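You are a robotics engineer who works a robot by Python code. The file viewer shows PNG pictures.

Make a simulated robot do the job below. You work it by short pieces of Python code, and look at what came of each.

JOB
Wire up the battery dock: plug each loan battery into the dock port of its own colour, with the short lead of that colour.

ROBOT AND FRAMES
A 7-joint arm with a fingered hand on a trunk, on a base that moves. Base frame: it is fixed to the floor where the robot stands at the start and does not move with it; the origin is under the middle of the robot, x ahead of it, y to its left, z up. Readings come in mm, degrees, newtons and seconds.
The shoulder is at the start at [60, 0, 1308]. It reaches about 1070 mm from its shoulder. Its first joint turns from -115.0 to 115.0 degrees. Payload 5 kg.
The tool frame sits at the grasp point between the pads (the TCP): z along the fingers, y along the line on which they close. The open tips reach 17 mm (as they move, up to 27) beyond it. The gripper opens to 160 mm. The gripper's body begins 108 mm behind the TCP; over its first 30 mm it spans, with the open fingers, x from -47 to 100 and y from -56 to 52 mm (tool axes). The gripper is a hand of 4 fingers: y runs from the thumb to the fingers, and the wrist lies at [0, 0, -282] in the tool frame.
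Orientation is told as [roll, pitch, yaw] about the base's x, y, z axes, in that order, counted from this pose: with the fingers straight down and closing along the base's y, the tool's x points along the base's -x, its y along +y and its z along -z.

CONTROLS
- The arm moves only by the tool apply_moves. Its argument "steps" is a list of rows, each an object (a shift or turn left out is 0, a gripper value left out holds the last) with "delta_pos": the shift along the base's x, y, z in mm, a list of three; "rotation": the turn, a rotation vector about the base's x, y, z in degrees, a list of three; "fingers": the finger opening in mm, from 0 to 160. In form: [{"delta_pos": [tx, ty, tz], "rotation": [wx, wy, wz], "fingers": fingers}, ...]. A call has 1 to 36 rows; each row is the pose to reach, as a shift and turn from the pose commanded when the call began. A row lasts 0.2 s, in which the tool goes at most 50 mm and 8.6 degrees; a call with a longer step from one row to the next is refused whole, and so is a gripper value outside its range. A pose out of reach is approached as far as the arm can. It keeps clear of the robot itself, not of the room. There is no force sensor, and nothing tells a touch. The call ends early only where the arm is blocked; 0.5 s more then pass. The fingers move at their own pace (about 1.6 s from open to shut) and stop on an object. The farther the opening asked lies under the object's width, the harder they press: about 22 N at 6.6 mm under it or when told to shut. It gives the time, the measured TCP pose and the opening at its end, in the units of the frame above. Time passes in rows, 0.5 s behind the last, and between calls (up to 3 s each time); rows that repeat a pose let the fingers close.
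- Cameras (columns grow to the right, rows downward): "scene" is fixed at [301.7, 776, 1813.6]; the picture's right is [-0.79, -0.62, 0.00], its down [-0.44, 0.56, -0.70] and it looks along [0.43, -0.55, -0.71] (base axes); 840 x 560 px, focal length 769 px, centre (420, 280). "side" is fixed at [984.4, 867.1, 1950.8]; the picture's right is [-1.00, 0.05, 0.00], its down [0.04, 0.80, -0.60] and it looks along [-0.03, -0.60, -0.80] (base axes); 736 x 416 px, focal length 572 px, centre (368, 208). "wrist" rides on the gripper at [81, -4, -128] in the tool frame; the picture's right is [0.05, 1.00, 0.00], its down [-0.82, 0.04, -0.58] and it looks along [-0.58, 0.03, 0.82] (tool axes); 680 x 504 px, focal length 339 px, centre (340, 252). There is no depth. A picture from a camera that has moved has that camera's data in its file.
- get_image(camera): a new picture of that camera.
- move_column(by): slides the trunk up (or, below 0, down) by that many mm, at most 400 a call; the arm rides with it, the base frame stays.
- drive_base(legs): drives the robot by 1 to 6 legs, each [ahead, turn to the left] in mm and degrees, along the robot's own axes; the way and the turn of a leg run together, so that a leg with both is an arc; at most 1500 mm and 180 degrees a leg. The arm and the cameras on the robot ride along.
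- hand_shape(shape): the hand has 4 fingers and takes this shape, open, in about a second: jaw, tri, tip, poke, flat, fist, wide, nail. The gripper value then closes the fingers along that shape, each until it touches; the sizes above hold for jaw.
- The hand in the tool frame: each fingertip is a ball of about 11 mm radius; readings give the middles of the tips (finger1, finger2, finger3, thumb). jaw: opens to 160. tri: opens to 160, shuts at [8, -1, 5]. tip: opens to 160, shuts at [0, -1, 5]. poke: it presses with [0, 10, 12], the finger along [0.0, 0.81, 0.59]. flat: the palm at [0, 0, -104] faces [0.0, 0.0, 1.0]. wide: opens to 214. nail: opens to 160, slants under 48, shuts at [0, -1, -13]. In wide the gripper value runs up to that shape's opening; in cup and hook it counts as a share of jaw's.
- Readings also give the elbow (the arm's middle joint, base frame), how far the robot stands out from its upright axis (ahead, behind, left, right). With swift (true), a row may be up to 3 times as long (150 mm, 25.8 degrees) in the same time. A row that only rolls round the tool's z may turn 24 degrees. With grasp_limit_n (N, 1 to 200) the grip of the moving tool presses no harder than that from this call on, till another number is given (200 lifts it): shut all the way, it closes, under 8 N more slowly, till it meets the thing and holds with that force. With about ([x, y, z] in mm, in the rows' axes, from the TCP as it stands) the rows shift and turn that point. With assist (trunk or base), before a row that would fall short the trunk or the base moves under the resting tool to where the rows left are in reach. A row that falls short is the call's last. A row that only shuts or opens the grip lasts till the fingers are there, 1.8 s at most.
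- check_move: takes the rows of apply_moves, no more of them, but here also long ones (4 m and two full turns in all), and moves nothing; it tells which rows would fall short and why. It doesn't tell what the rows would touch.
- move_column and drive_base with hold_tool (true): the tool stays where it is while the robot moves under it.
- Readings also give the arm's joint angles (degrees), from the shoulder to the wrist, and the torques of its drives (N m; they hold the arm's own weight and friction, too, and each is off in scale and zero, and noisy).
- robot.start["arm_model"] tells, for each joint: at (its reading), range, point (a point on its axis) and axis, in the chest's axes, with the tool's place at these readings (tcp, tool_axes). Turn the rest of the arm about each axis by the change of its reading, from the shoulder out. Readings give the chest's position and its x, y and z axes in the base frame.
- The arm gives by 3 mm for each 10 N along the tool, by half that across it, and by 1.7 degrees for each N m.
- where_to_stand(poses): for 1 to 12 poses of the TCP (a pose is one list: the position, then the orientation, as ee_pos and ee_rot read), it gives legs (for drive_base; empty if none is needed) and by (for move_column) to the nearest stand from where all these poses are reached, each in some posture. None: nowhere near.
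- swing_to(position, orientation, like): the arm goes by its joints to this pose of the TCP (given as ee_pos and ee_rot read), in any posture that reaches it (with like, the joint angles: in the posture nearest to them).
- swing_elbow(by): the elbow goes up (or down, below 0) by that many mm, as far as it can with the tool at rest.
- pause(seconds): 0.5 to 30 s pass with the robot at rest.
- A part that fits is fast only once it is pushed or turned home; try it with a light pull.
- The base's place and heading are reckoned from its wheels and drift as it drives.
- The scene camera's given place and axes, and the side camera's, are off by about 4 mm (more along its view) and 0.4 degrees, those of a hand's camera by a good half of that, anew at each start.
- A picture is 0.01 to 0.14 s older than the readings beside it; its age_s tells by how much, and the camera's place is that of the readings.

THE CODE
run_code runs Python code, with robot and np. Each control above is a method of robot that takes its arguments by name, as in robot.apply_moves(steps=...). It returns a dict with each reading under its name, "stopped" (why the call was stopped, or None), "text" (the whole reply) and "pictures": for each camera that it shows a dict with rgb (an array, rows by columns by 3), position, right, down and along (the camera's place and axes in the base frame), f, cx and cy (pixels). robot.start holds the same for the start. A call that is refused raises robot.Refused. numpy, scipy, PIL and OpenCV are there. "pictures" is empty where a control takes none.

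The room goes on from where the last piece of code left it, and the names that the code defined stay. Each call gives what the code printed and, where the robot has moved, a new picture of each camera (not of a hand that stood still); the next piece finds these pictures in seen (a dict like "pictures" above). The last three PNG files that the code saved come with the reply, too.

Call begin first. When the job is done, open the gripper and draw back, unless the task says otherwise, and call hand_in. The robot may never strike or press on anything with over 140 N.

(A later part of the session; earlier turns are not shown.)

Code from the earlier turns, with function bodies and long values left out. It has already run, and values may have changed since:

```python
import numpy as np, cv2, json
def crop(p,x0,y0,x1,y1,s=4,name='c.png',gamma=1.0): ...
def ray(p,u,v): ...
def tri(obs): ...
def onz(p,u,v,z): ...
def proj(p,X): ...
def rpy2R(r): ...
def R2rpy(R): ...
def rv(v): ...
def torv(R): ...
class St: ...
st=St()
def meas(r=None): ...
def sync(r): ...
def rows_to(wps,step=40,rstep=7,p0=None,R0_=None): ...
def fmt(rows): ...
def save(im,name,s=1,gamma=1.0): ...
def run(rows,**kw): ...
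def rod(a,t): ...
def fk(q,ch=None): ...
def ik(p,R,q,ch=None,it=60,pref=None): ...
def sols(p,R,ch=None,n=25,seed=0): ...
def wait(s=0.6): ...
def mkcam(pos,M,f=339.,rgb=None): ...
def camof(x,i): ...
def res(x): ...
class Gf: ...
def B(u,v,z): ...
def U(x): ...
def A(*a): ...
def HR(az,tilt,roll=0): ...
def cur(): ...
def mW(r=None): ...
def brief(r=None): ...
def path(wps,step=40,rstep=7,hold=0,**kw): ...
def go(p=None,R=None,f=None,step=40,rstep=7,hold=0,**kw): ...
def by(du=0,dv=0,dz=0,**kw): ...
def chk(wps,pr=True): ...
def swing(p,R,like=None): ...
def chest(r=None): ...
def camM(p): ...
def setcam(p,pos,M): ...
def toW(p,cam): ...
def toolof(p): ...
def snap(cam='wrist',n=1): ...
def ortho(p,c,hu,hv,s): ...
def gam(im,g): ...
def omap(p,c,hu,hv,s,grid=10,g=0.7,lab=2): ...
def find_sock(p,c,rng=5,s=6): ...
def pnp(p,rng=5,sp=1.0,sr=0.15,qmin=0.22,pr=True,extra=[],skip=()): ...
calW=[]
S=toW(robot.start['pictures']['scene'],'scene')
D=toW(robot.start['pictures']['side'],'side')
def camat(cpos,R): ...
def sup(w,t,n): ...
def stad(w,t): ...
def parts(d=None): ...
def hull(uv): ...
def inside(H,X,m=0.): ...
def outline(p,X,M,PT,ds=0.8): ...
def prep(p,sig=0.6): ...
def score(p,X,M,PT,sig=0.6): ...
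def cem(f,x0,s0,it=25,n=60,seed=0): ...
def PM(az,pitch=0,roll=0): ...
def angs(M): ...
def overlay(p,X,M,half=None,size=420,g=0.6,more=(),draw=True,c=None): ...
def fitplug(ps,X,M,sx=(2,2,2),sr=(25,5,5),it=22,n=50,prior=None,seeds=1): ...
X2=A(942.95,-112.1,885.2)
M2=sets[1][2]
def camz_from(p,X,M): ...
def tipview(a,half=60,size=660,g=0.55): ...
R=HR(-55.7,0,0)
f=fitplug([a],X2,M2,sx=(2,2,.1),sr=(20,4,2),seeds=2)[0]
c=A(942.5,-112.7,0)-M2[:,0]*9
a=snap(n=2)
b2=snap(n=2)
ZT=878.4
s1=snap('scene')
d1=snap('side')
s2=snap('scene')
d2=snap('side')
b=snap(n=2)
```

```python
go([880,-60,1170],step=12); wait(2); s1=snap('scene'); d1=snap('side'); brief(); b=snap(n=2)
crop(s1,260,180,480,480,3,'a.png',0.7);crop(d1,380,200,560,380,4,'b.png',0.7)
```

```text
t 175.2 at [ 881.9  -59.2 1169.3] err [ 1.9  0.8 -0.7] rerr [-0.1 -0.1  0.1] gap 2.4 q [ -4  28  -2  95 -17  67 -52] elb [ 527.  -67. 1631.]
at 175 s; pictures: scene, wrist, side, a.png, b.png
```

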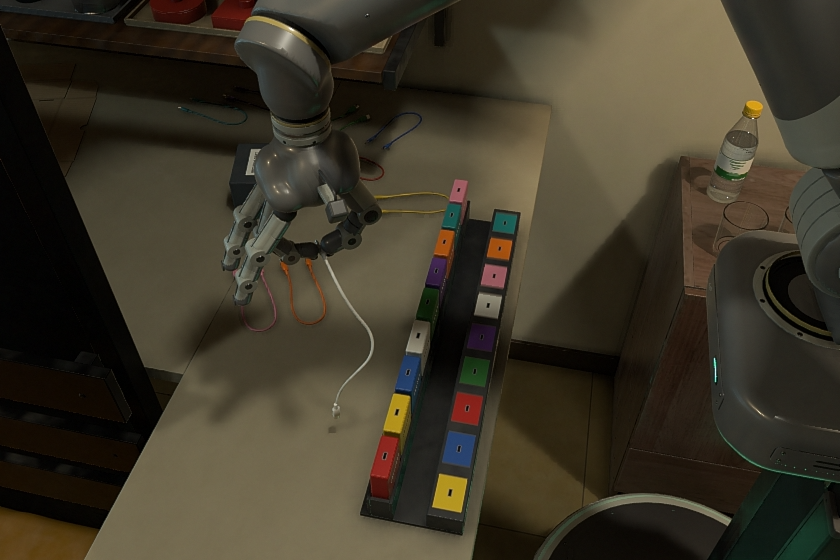

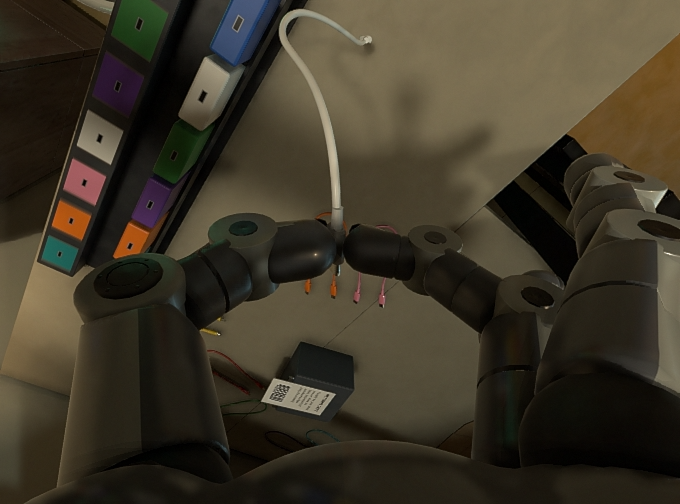

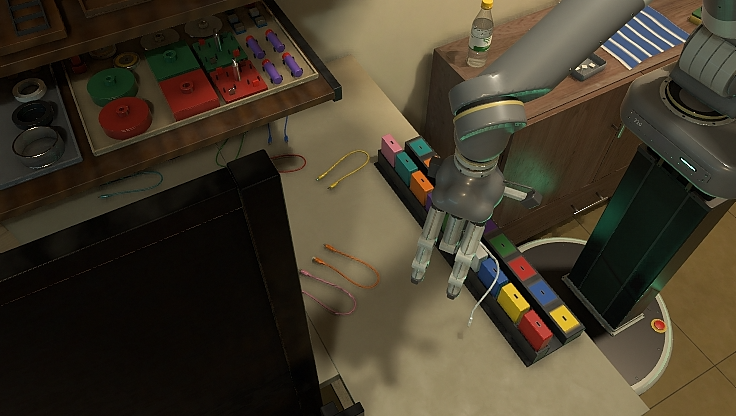

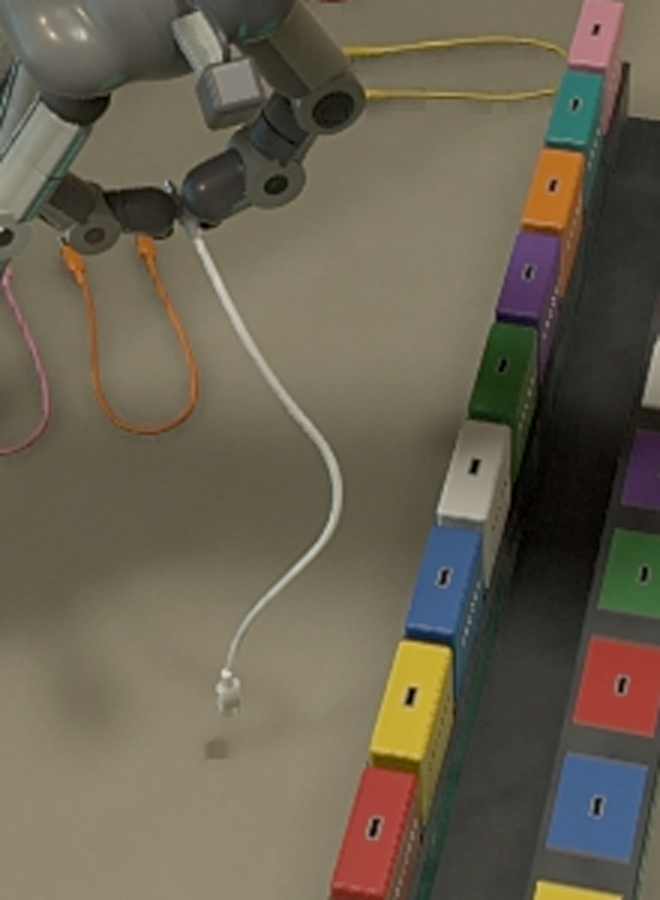

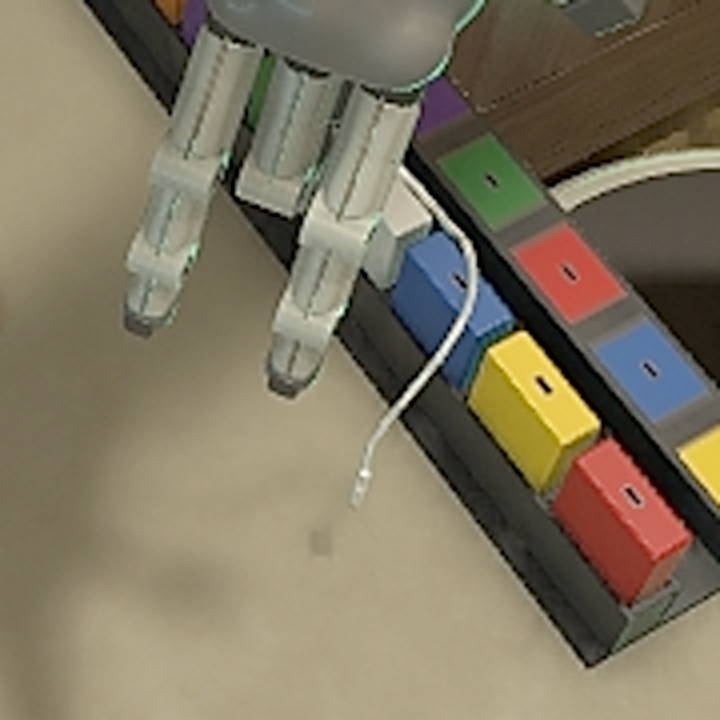

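```python
go([860,-60,1280],step=15)
go([640,-130,1280],HR(0,0),step=15,rstep=4); wait(1); brief()
go([640,-130,1090],step=15); 
go([775,-115,1010],step=10); wait(2); brief()
s1=snap('scene'); b=snap(n=2)
crop(s1,380,250,620,500,4,'a.png',0.6)
```

```text
t 182.3 at [ 639.5 -131.1 1279.4] err [-0.5 -1.1 -0.6] rerr [-0.1  0.  -0.2] gap 2.4 q [   3  -12   -5  127  -23   76 -119] elb [ 270.  -79. 1696.] 
t 191.8 at [ 773.8 -113.9 1010. ] err [-1.2  1.1 -0. ] rerr [-0.1  0.  -0.2] gap 2.4 q [   1   32   -4  119   -4   34 -107] elb [ 551.  -83. 1615.]
at 192 s; pictures: scene, wrist, side, a.png
```

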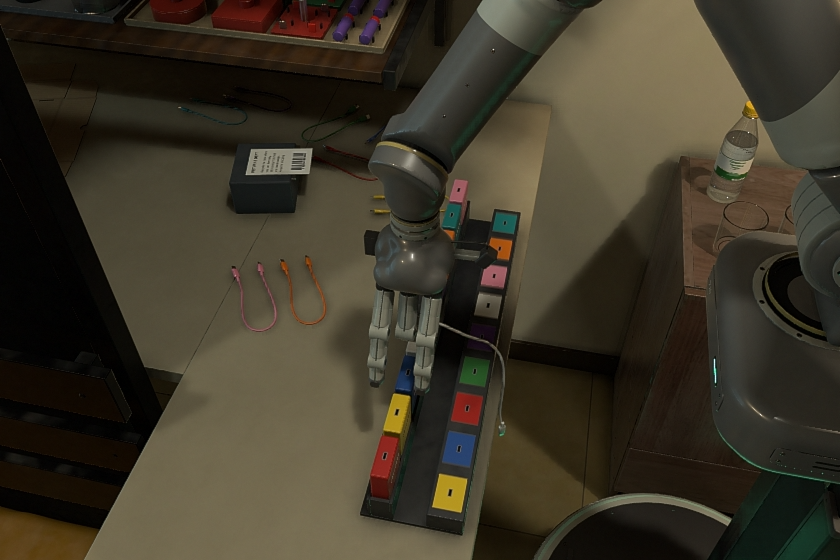

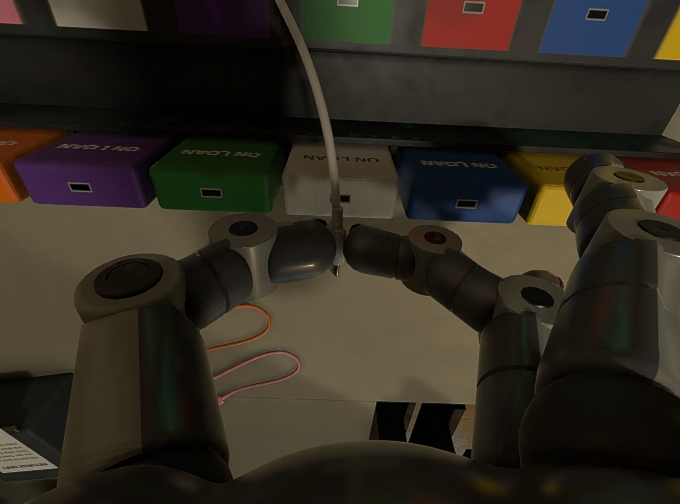

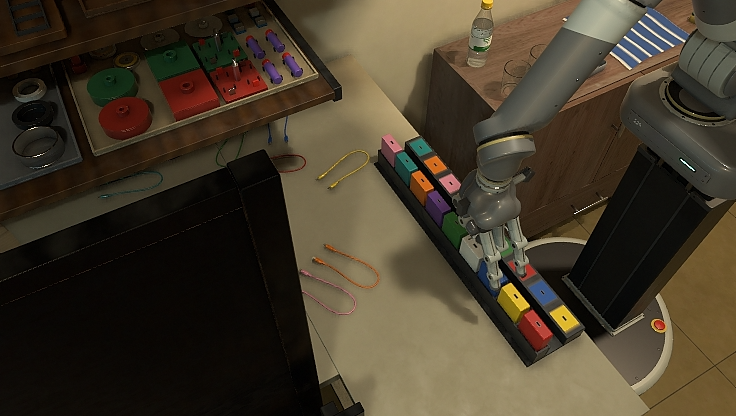

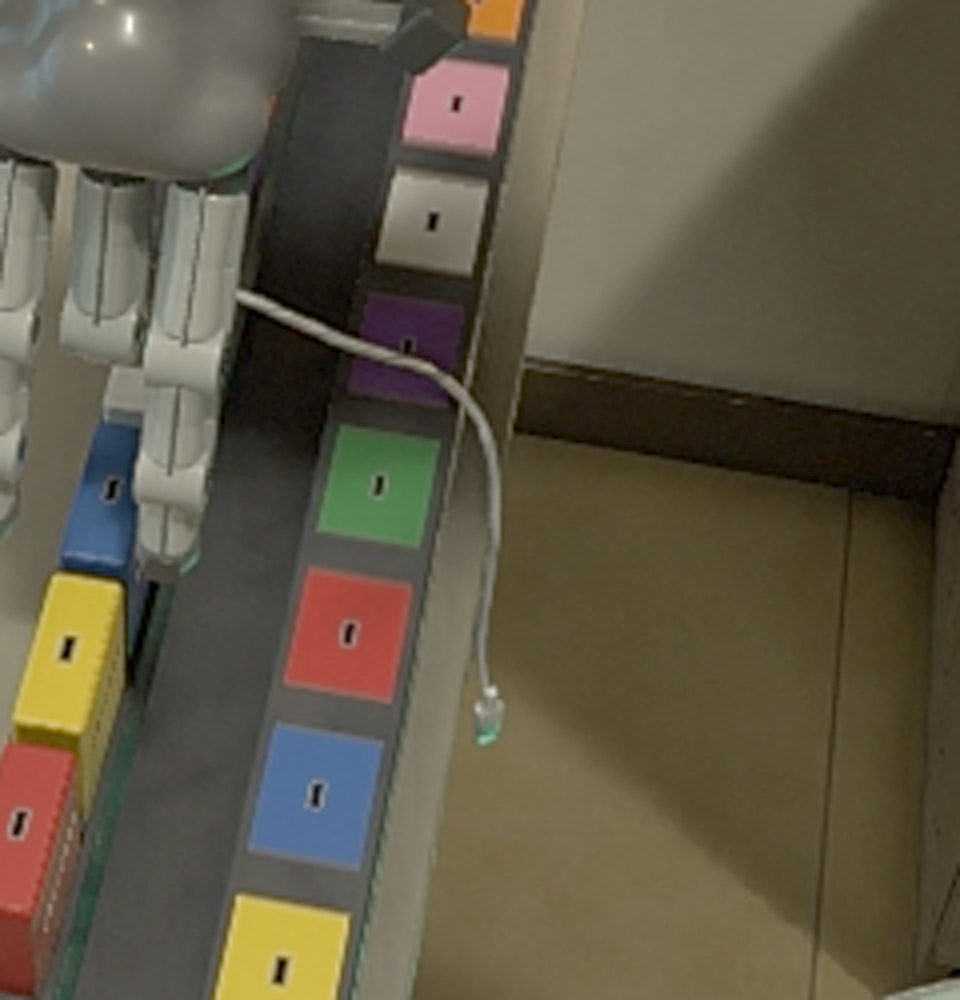

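```python
for z in (780,800,820,840,860): print(z,onz(s1,502.3,430,z))
for n,a in dict(e1=(551,105),e2=(471,558),e3=(512,340),far=(87,558),far2=(165,405),wall=(400,87),wall2=(551,105)).items(): print(n,onz(S,*a,ZT))
print('left end',onz(D,650,411,ZT))
c=calW[7]; print(onz(c,382,402,ZT),onz(c,220,399,ZT))
for a in [(389,71,339,90),(390,89,339,100)]: print('shelf',tri([(S,*a[:2]),(D,*a[2:])]))
print('cab',tri([(S,683,287),(D,513,126)]),tri([(S,682,157),(D,434,49)]),'bottle',tri([(S,753,104),(D,487,1)]))
save(omap(S,(1100,-380,ZT+3),480,560,1.2,grid=50,g=0.55),'a.png')
```

```text
780 [ 637.53 -114.57  780.  ]
800 [ 637.18 -101.39  800.  ]
820 [636.83 -88.21 820.  ]
840 [636.49 -75.03 840.  ]
860 [636.14 -61.85 860.  ]
e1 [ 644.02 -892.21  878.4 ]
e2 [648.88 145.56 878.4 ]
e3 [ 643.32 -217.93  878.4 ]
far [1122.92  245.21  878.4 ]
far2 [1127.01    9.07  878.4 ]
wall [ 981.84 -896.48  878.4 ]
wall2 [ 644.02 -892.21  878.4 ]
left end [653.49 296.66 878.4 ]
[648.62 284.74 878.4 ] [927.39 289.87 878.4 ]
shelf (array([ 892.91, -463.73, 1179.96]), [2.06, 2.06])
shelf (array([ 892.49, -467.69, 1147.36]), [0.2, 0.2])
cab (array([ 356.95, -468.09,  805.97]), [2.32, 2.32]) (array([ 346.6 , -884.53,  789.6 ]), [0.11, 0.11]) bottle (array([ 274.22, -758.31, 1013.44]), [1.3, 1.3])
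at 192 s; pictures: a.png
```

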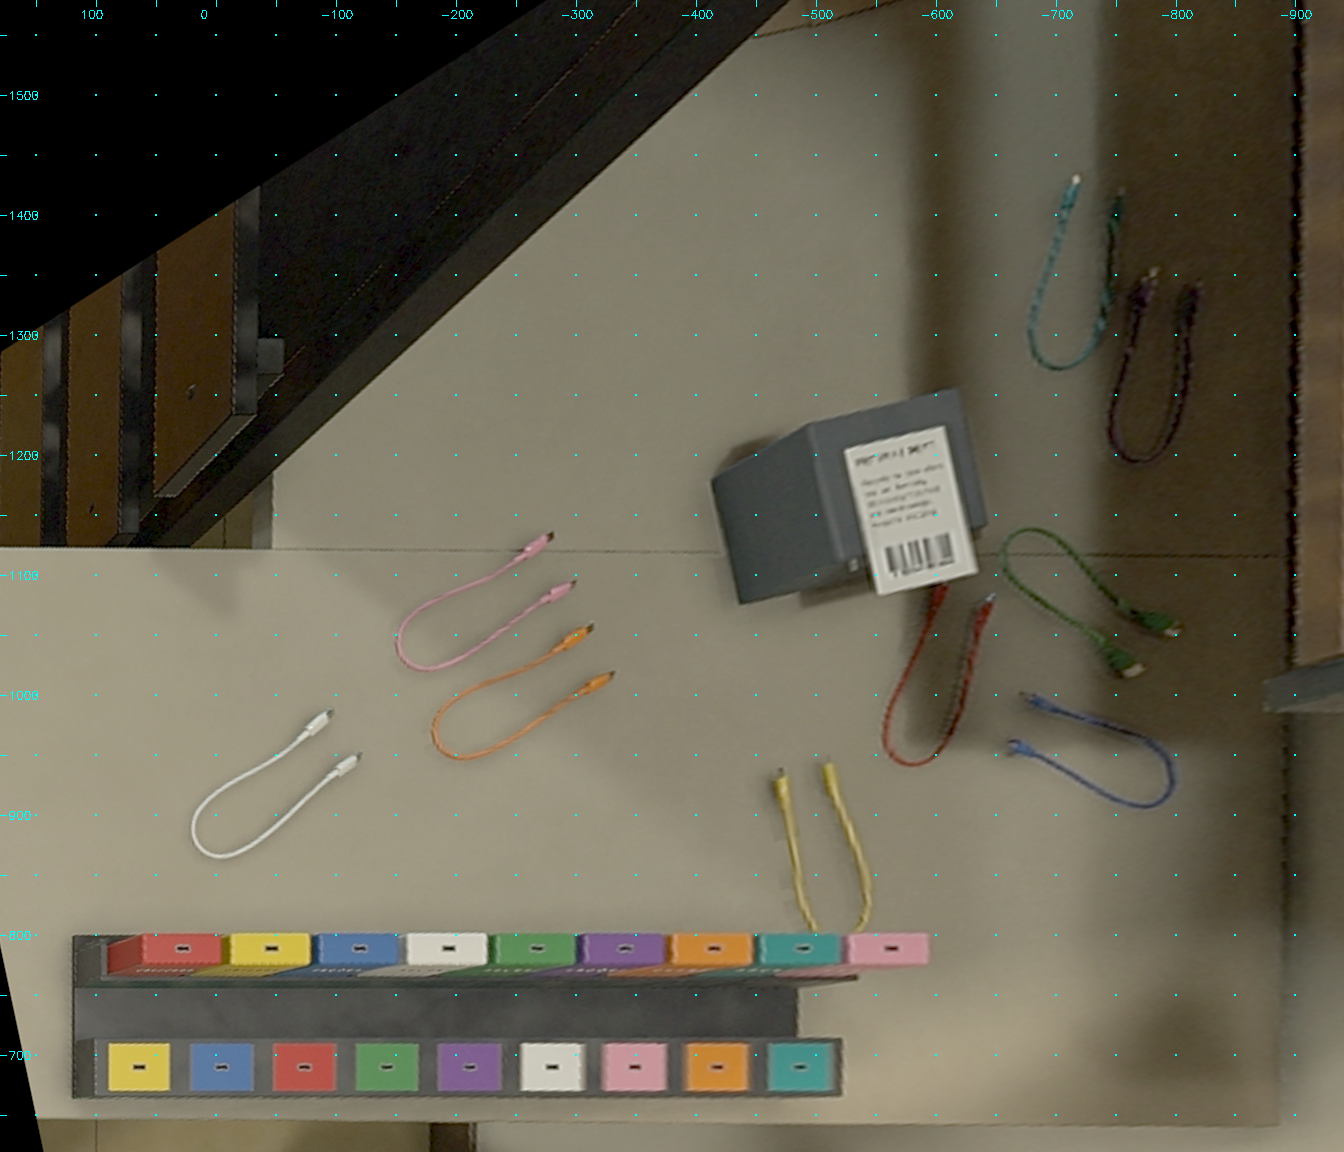

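```python
go([700,-110,1100],step=12); go([700,-110,1290],step=15); go([930,-60,1290],step=15); wait(1)
go([930,-60,1150],step=12); go([960,-60,1000],step=10); go([990,-60,910],step=8); wait(); brief()
ims=[tipview(snap(n=2),half=45,size=340)]
for f,lim in [(0,10),(0,20),(1.5,20),(1.5,8)]:
    go(f=f,grasp_limit_n=lim,hold=3); wait(1); print(f,lim,st.r['finger_gap'],st.r['fingertips']); ims.append(tipview(snap(n=2),half=45,size=340))
save(np.vstack([np.hstack(ims[:3]),np.hstack(ims[3:]+[ims[0]*0])]),'a.png')
```

```text
t 213.6 at [990.2 -58.4 908.8] err [ 0.2  1.6 -1.2] rerr [-0.1  0.  -0.2] gap 2.4 q [  -2   65   -1   69  -13   54 -103] elb [ 677.  -66. 1437.] 
0 10 0.7 [[30.3, 94.7, 4.1], [0.1, 9.3, -11.5], [-29.9, 94.7, 3.8], [0.2, -15.4, -13.9]]
0 20 0.1 [[29.7, 95.1, 4.7], [0.3, 8.1, -13.1], [-29.9, 94.7, 3.8], [0.2, -15.4, -13.9]]
1.5 20 0.1 [[29.7, 95.1, 4.7], [0.3, 8.1, -13.1], [-29.7, 93.9, 5.5], [0.2, -15.4, -13.9]]
1.5 8 0.1 [[30.1, 92.9, 4.8], [-0.2, 8.4, -12.1], [-29.7, 93.9, 5.5], [0.1, -14.7, -12.5]]
at 222 s; pictures: scene, wrist, side, a.png
```

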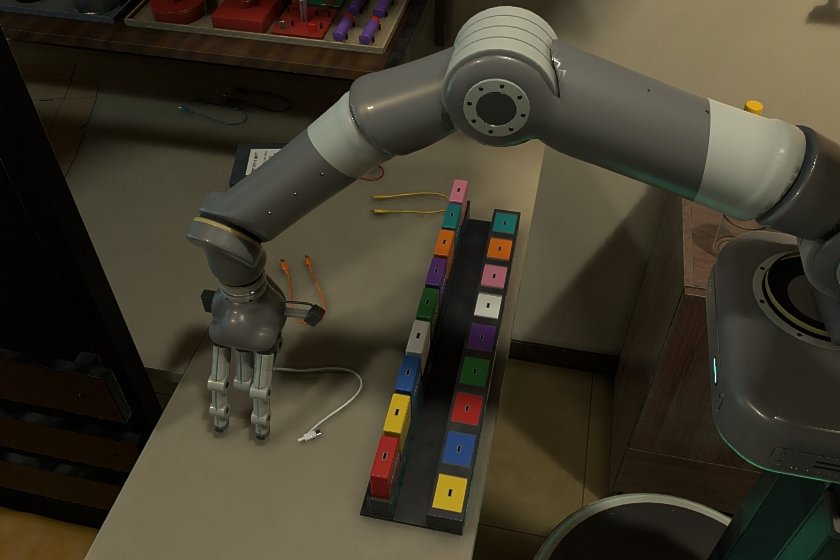

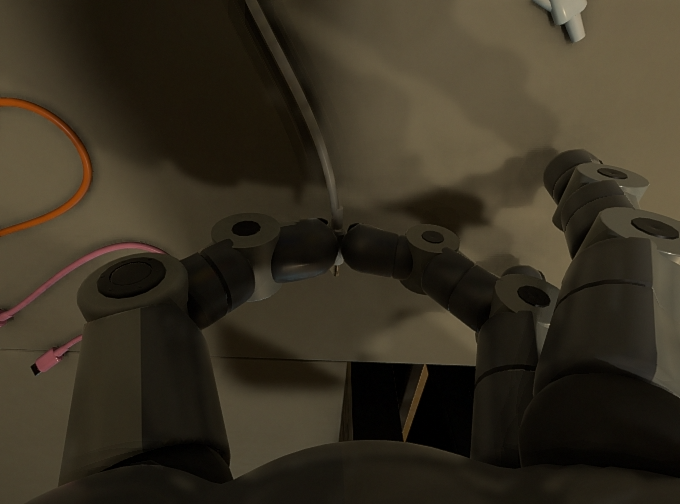

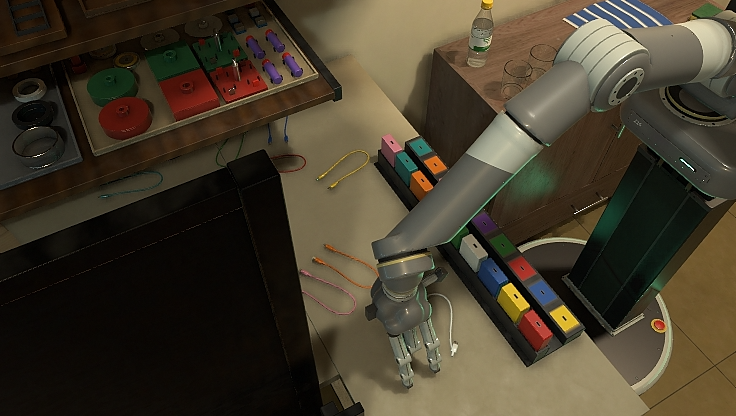

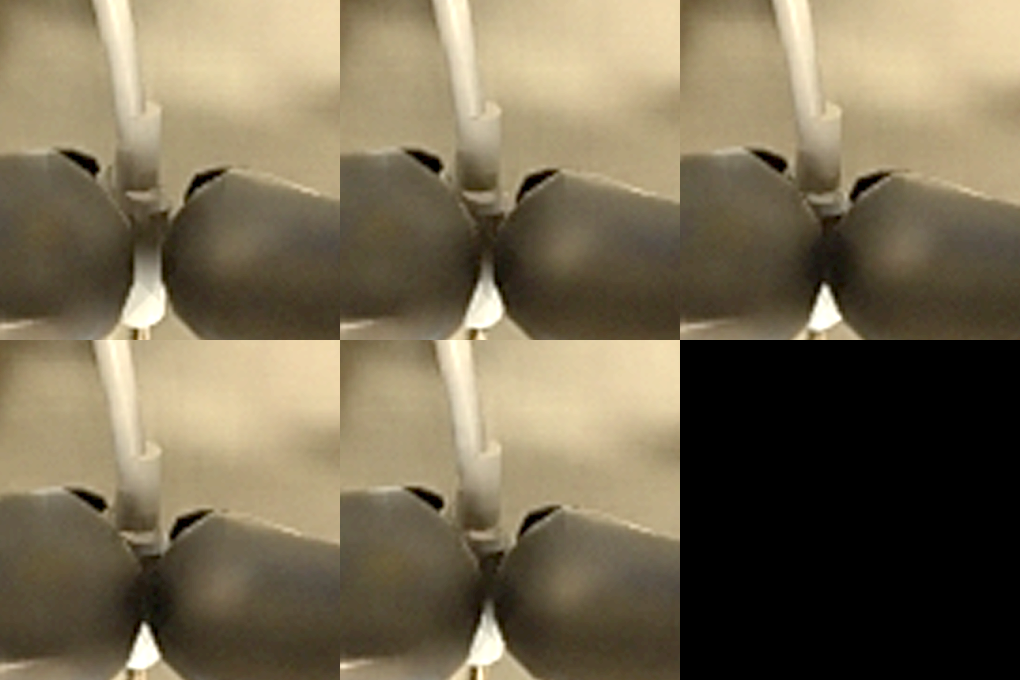

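```python
go([990,-58,895],step=5); go(f=22,hold=3); wait(); print(st.r['fingertips']); by(dz=60,step=15)
for f,lim in [(10,200),(6,200),(3,200),(0.5,200),(0,200),(8,200)]:
    go(f=f,grasp_limit_n=lim,hold=2); wait(1); print(f,lim,st.r['finger_gap'],st.r['fingertips'])
go([930,-20,1000],HR(0,-10),f=100); wait(); a=snap(n=2)
save(omap(a,(920,-10,ZT+5),110,120,4,grid=10),'a.png')
```

```text
[[30.3, 125.3, -14.8], [0.4, 21.4, -10.6], [-29.8, 124.0, -14.6], [-0.3, -23.4, -13.6]]
10 200 10.2 [[30.0, 122.9, -13.9], [-0.1, 15.4, -12.1], [-29.4, 124.9, -14.8], [0.2, -18.8, -13.4]]
6 200 5.8 [[30.5, 124.5, -15.0], [0.0, 13.1, -12.0], [-30.0, 124.3, -15.6], [0.0, -16.3, -13.5]]
3 200 0.0 [[30.3, 95.2, 3.0], [-0.3, 6.6, -13.3], [-30.1, 94.7, 4.3], [0.0, -10.3, -15.0]]
0.5 200 0.0 [[30.0, 94.5, 3.8], [-0.3, 6.6, -13.3], [-29.3, 93.7, 4.9], [0.0, -10.3, -15.0]]
0 200 0.0 [[30.0, 94.5, 3.8], [-0.3, 6.6, -13.3], [-29.3, 93.7, 4.9], [0.0, -10.3, -15.0]]
8 200 7.9 [[30.6, 125.2, -14.5], [0.3, 13.8, -12.5], [-29.7, 124.6, -14.8], [0.1, -16.7, -14.4]]
at 241 s; pictures: scene, wrist, side, a.png
```

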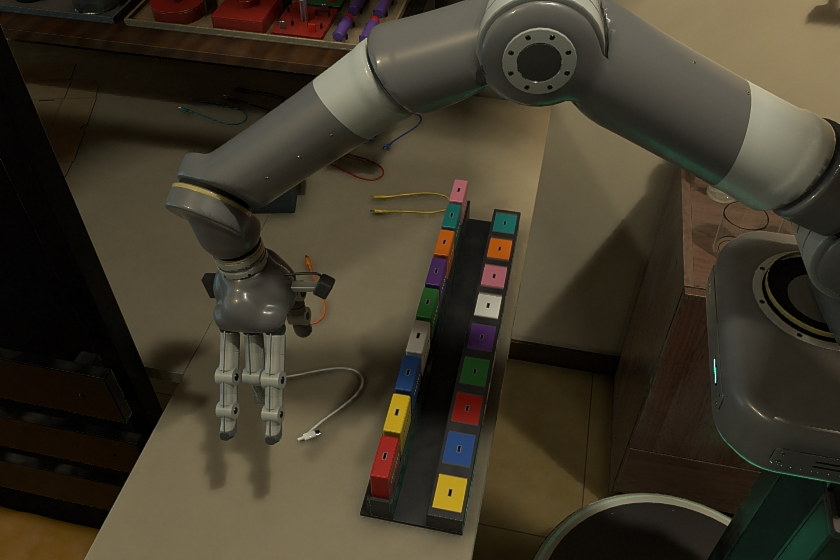

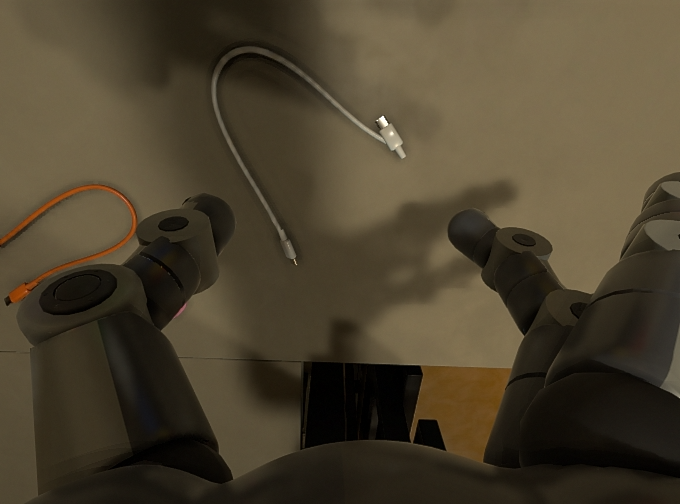

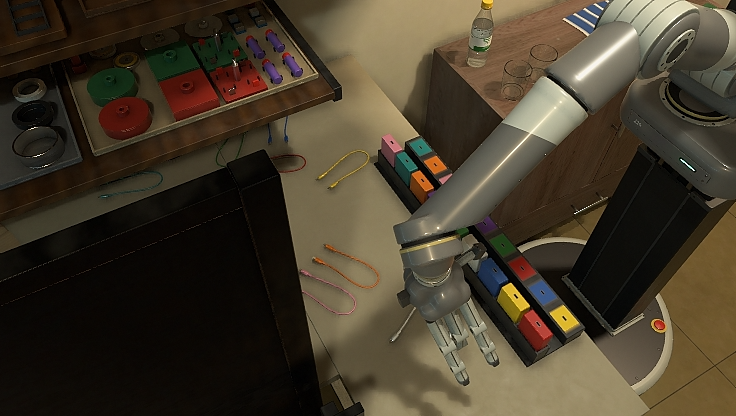

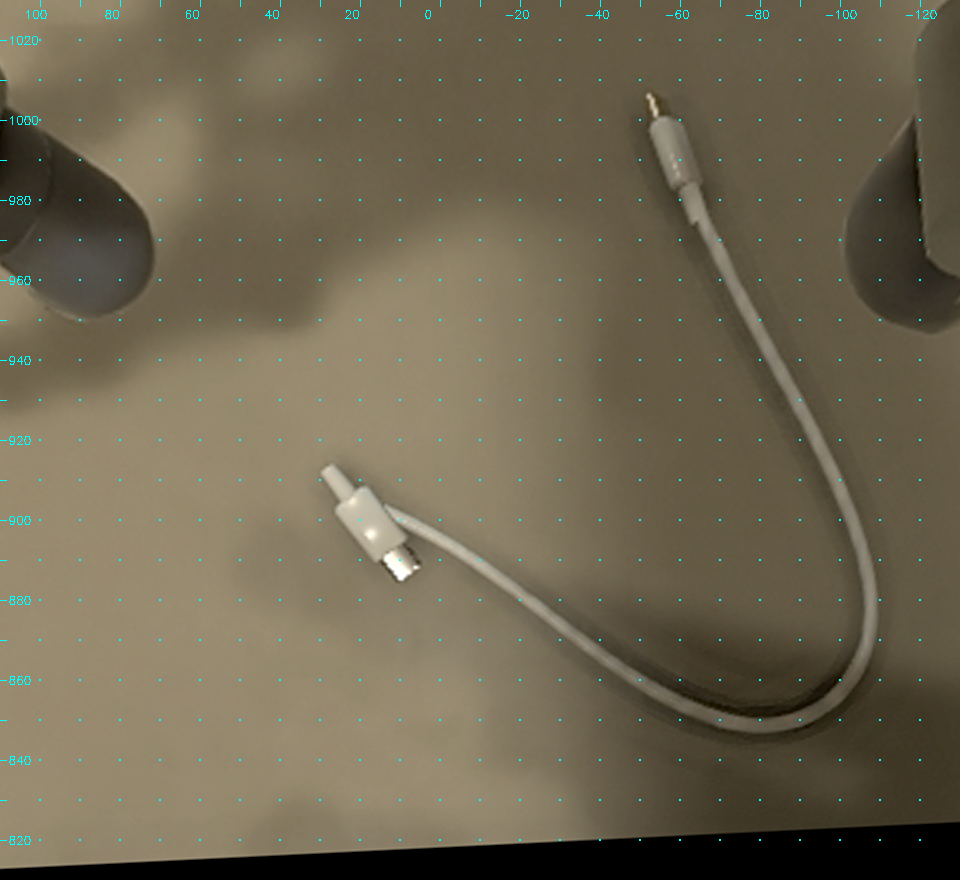

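```python
def restz(M): return ZT+5.45*abs(M[2,1])+2.9*abs(M[2,2])
def lying(ps,u,v,az,z0=None,roll=45,sr=(50,6,6),seeds=2):
    zt=ZT if z0 is None else z0
    pr=lambda X,M: 0.02*((X-M[:,0]*8)[2]-(restz(M)-ZT+zt)-8*abs(M[2,0]))**2/4
    return fitplug(ps,A(u,v,zt+5.5),PM(az,0,roll),sx=(2,2,.5),sr=sr,prior=pr,seeds=seeds)[0]
def nailpick(X,M,flip=False,back=9,z0=None,lim=5,f=0,gap=22):
    zt=ZT if z0 is None else z0
    az=angs(M)[0]; R=HR(az+(180 if flip else 0),0,0)
    c=X-M[:,0]*back; c[2]=zt+28
    go(c+[0,0,40],R,gap); go(c,step=15); wait(0.5); a=snap()
    s,X,M=lying([a],X[0],X[1],az,z0,angs(M)[2],sr=(15,3,3),seeds=1)
    e,E=toolof(a); e=(e-cur()[0])*0.7
    c=X-M[:,0]*back-e; c[2]=zt+1.5
    go(c+[0,0,8],HR(angs(M)[0]+(180 if flip else 0),0,0),step=12); go(c,step=4)
    go(f=f,grasp_limit_n=lim,hold=2); wait(0.5)
    by(dz=24,step=8); b=snap(); print('pick',round(s,2),X,angs(M),'gap',st.r['finger_gap'])
    return np.hstack([overlay(a,X,M,size=330),tipview(b,half=45,size=330)])
s,X,M=lying([a],1000,-56,20,roll=80); print(s,X,angs(M))
im=nailpick(X,M); save(im,'a.png')
```

```text
0.673084203213566 [997.26 -55.27 884.78] [21.51  1.4  73.09]
pick 0.68 [1000.34  -56.56  884.46] [18.75 -0.86 52.02] gap 1.7
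at 250 s; pictures: scene, wrist, side, a.png
```

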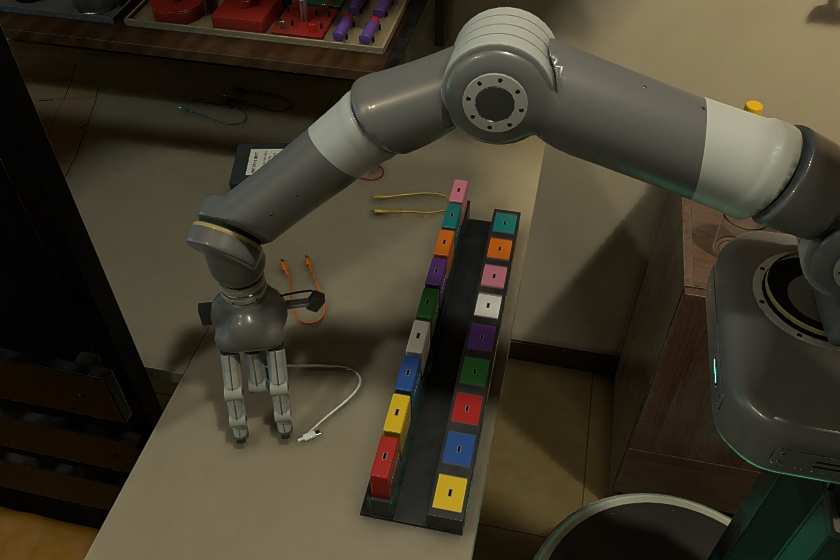

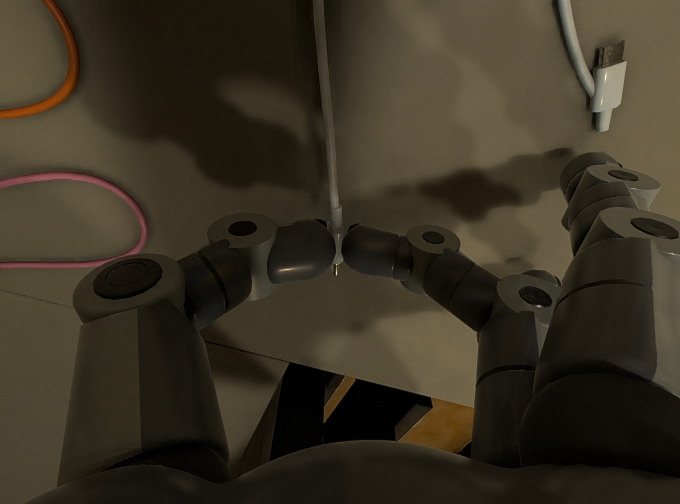

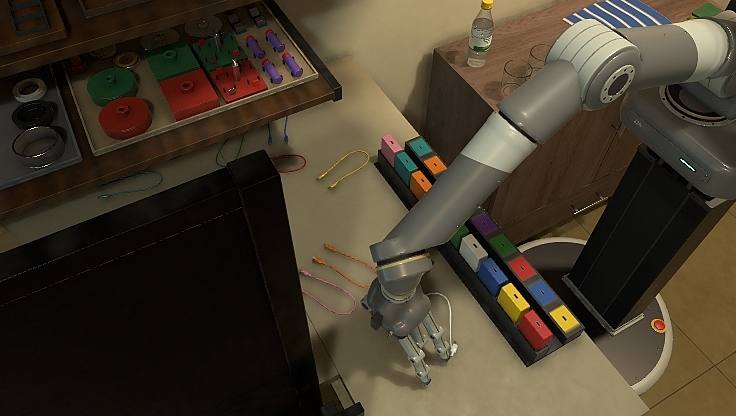

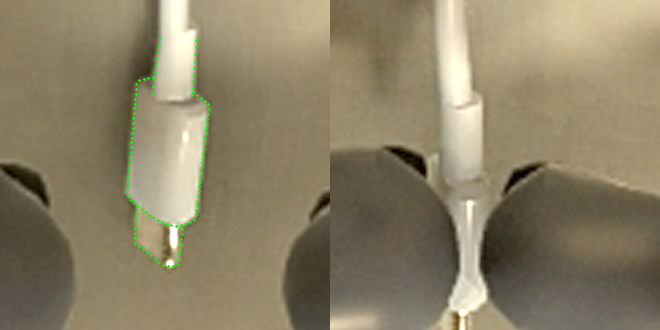

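```python
go([930,0,1200],HR(0,0),step=14); go([660,200,1200],step=16); wait(1)
go([660,200,1090],step=12); go([780,200,1040],step=10); go([840,200,960],step=8); wait(1); brief()
d1=snap('side'); crop(d1,460,290,660,416,5,'a.png',0.7)
```

```text
t 272.1 at [839.8 200.5 960. ] err [-0.2  0.5 -0. ] rerr [ 0.2 -0.2 -0.1] gap 1.6 q [-25  50   5  92 -17  44 -69] elb [ 607.   57. 1527.]
at 272 s; pictures: scene, wrist, side, a.png
```

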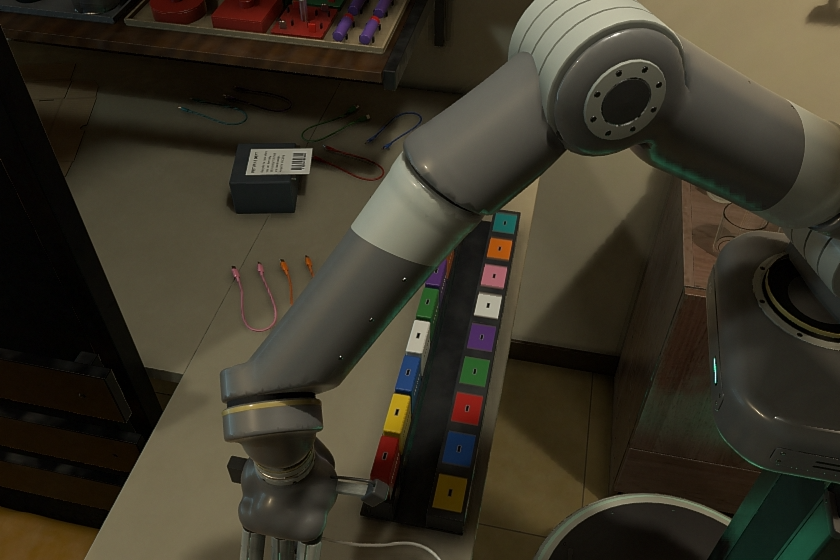

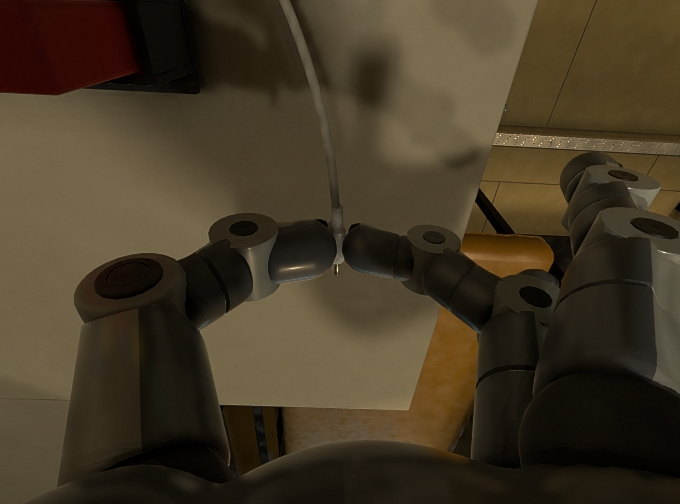

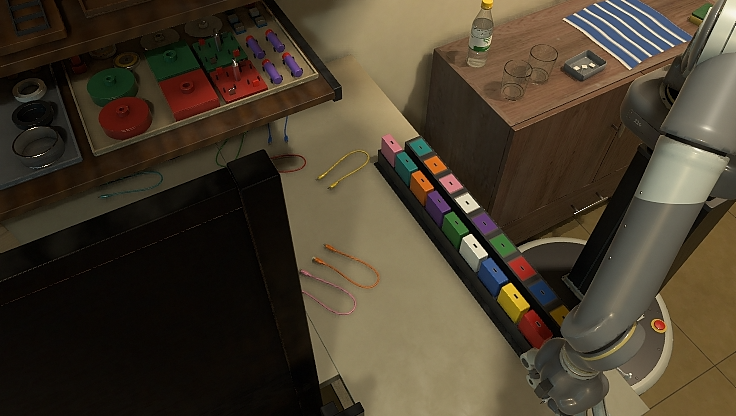

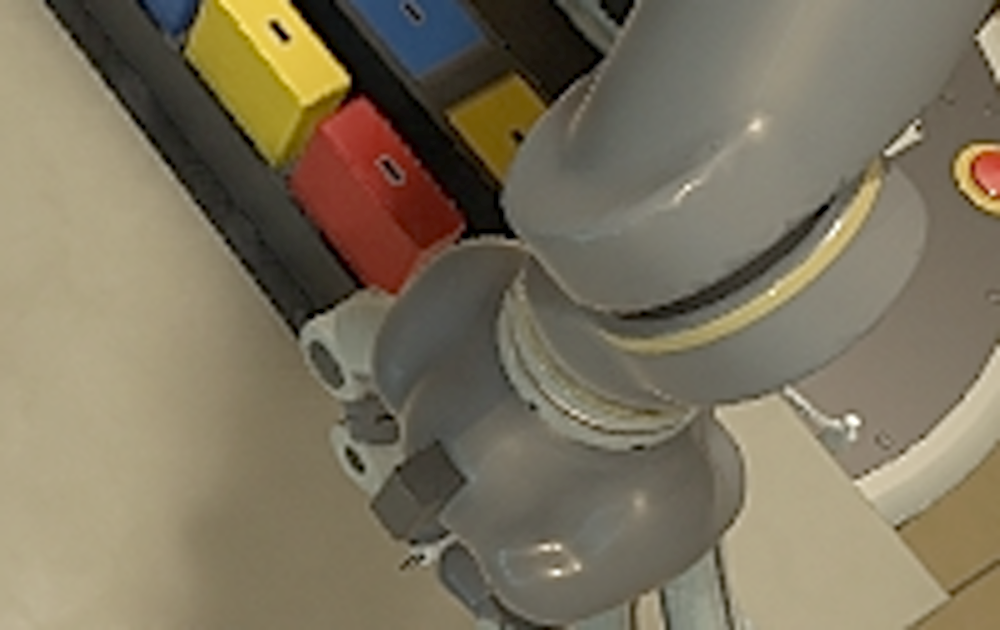

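```python
go([860,200,ZT+15],step=8); go(f=22,hold=3); by(dz=70,step=15)
go([720,215,980],HR(0,0),f=60); wait(); a=snap(n=2); brief()
go([690,160,960],HR(20,10)); wait(); a2=snap(n=2); brief()
save(np.hstack([omap(q,(660,215,ZT-5),70,80,4) for q in (a,a2)]),'a.png')
```

```text
t 280.4 at [719.7 215.5 979.5] err [-0.3  0.5 -0.5] rerr [ 0.1 -0.1 -0.1] gap 59.9 q [-33  39   3 112 -13  34 -59] elb [ 537.   73. 1583.] 
t 282.3 at [687.7 162.3 959.8] err [-2.3  2.3 -0.2] rerr [ 0.1  0.  -0.2] gap 59.9 q [-35  34   0 129 -19   8 -61] elb [ 519.   65. 1601.]
at 282 s; pictures: scene, wrist, side, a.png
```

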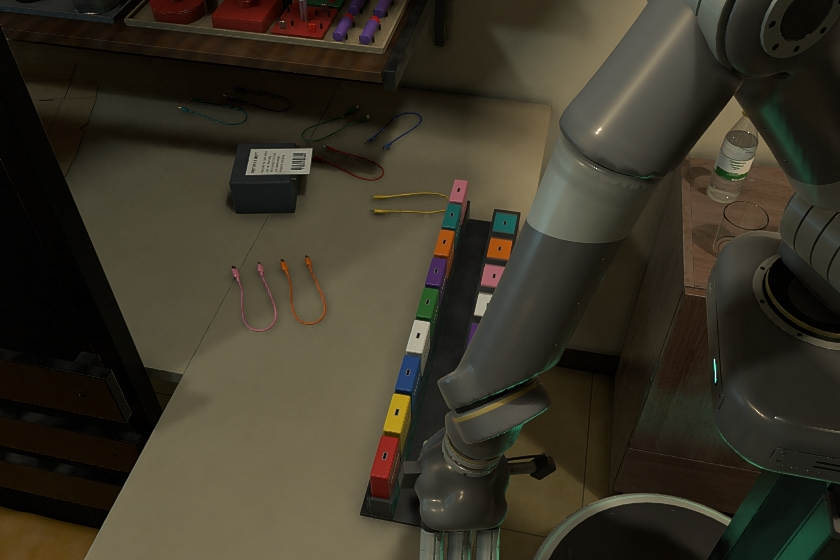

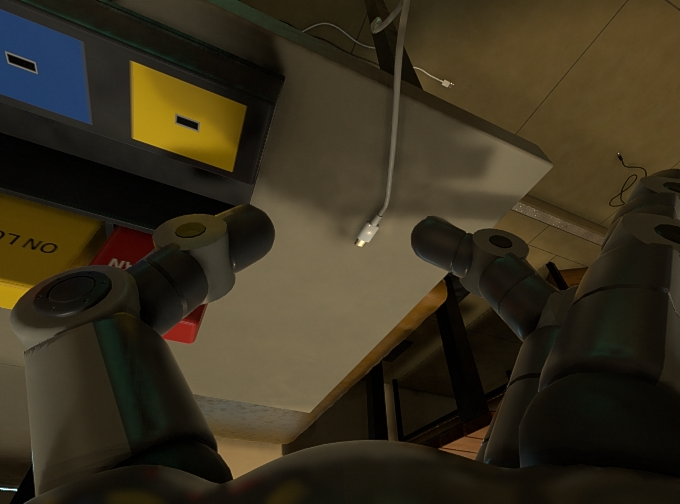

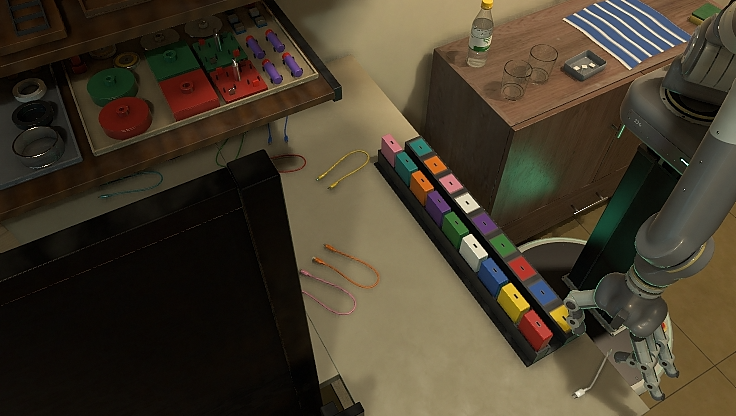

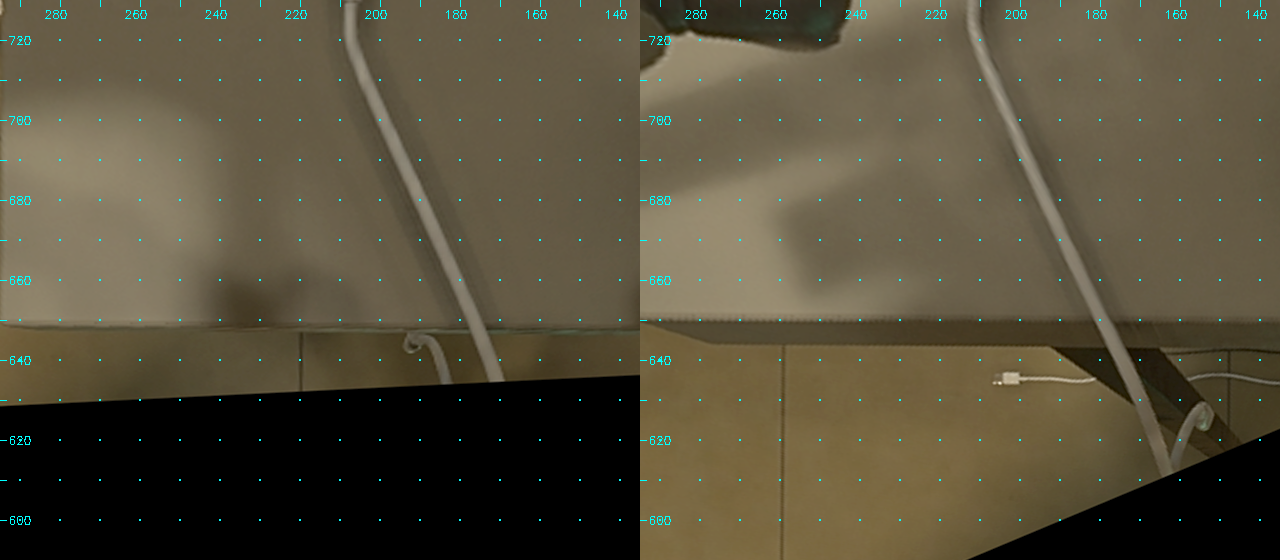

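```python
a3=snap()
p1=onz(a3,364.5,239,ZT+5); p2=onz(a3,377,220,ZT+5); d=p1-p2; az=np.degrees(np.arctan2(d[1],d[0])); print(p1,az)
s,X,M=lying([a3],p1[0],p1[1],az,roll=20,seeds=1); print(s,X,angs(M))
im=nailpick(X,M); save(np.hstack([overlay(a3,X,M,size=330),im]),'a.png')
```

```text
[750.95 207.07 883.4 ] -0.5987624896850795
0.6196120502702509 [751.42 207.76 882.61] [  9.81  18.04 -35.37]
pick 0.65 [750.98 205.63 883.53] [ -3.01  -1.8  -17.1 ] gap 3.1
at 292 s; pictures: scene, wrist, side, a.png
```

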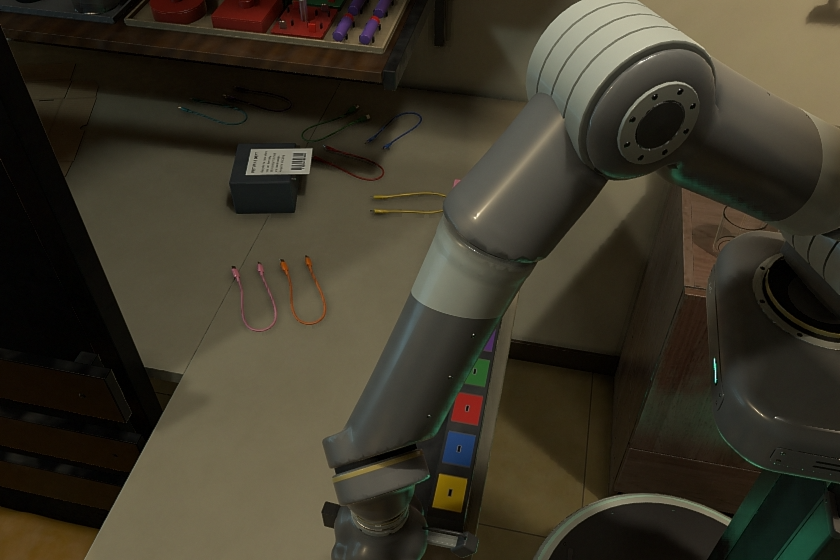

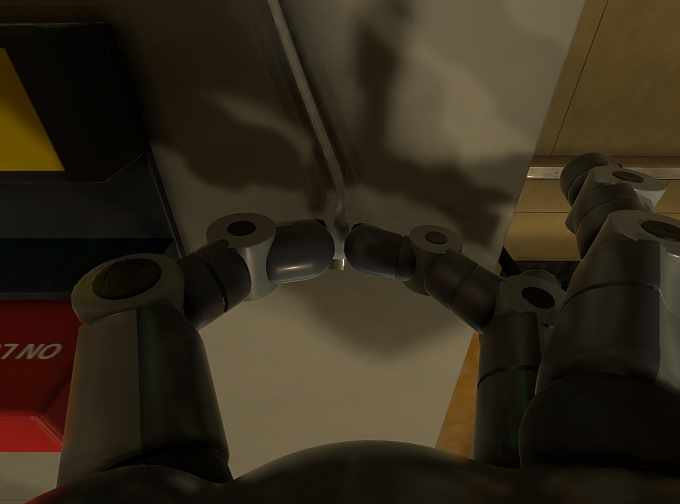

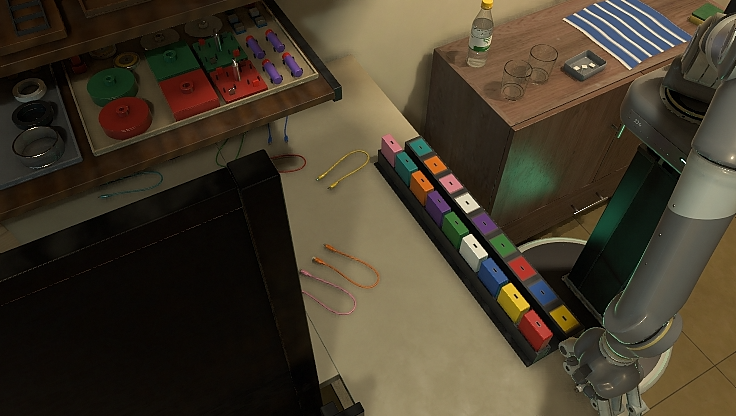

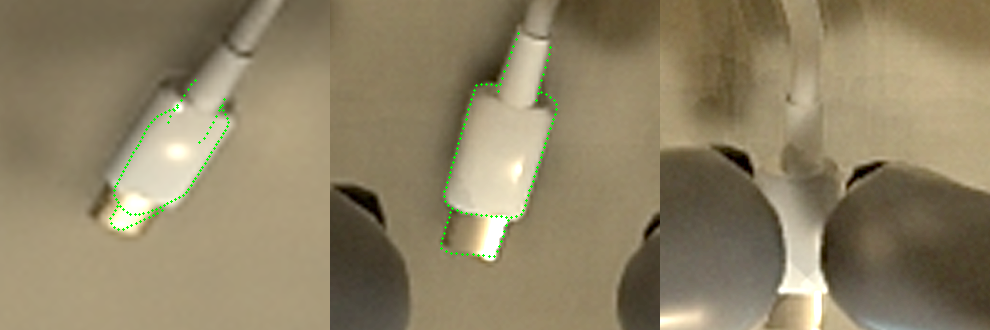

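```python
go([800,215,1000],step=10); go([830,200,1200],step=14); print(st.r['text'].split('joints allow')[1][:60])
go([880,0,1220],HR(90,0),step=16,rstep=5); go([860,-115,1220],HR(179,0),step=16,rstep=5); brief()
go([770,-115,1200],step=12); wait(1.5); s1=snap('scene')
go([770,-115,1110],step=10); go([710,-115,1070],step=8); go([650,-115,1000],step=8); go([622,-115,940],step=8); wait(1); brief(); s2=snap('scene')
save(np.hstack([gam(s['rgb'][200:440,330:590],0.7) for s in (s1,s2)]),'a.png',2.6)
```

```text
a turn about the tool's z of: [350.0, -110.0]
trunk travel 
EXTRA [('out of reach, approached as far as the arm can', 'row 2 (row 2: joint 7 at its end (1 is at the shoulder); short by 4.0 mm and 4.0 degrees)')]
STOPPED/SHORT None [ 19.39 110.34   1.16]
clock: 306.9
ee_pos: [792.3, 377.6, 1221.2]
ee_rot: [0.1, 0.0, 122.8]
finger_gap: 2.7
shape: nail
fingertips: [[30.2, 100.4, 2.4], [-0.2, 10.2, -11.8], [-30.5, 100.0, 1.7], [-0.4, -17.1, -13.9]]
joint angles: [41.9, 58.2, 85.8, 90.9, -90.7, 104.1, -172.8]
joint torques: [0.5, -24.92, 12.47, -5.95, 0
Traceback (most recent call last):
  File "code37", line 3, in <module>
    go([880,0,1220],HR(90,0),step=16,rstep=5); go([860,-115,1220],HR(179,0),step=16,rstep=5); brief()
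                                               ~~^^^^^^^^^^^^^^^^^^^^^^^^^^^^^^^^^^^^^^^^^^^
  File "code7", line 11, in run
    print('STOPPED/SHORT',r['stopped'],U(p-ch[-1][0])); print(r['text'][:300]); sync(r); raise RuntimeError('short')
                                                                                         ^^^^^^^^^^^^^^^^^^^^^^^^^^^
RuntimeError: short
at 307 s; pictures: scene, wrist, side
```

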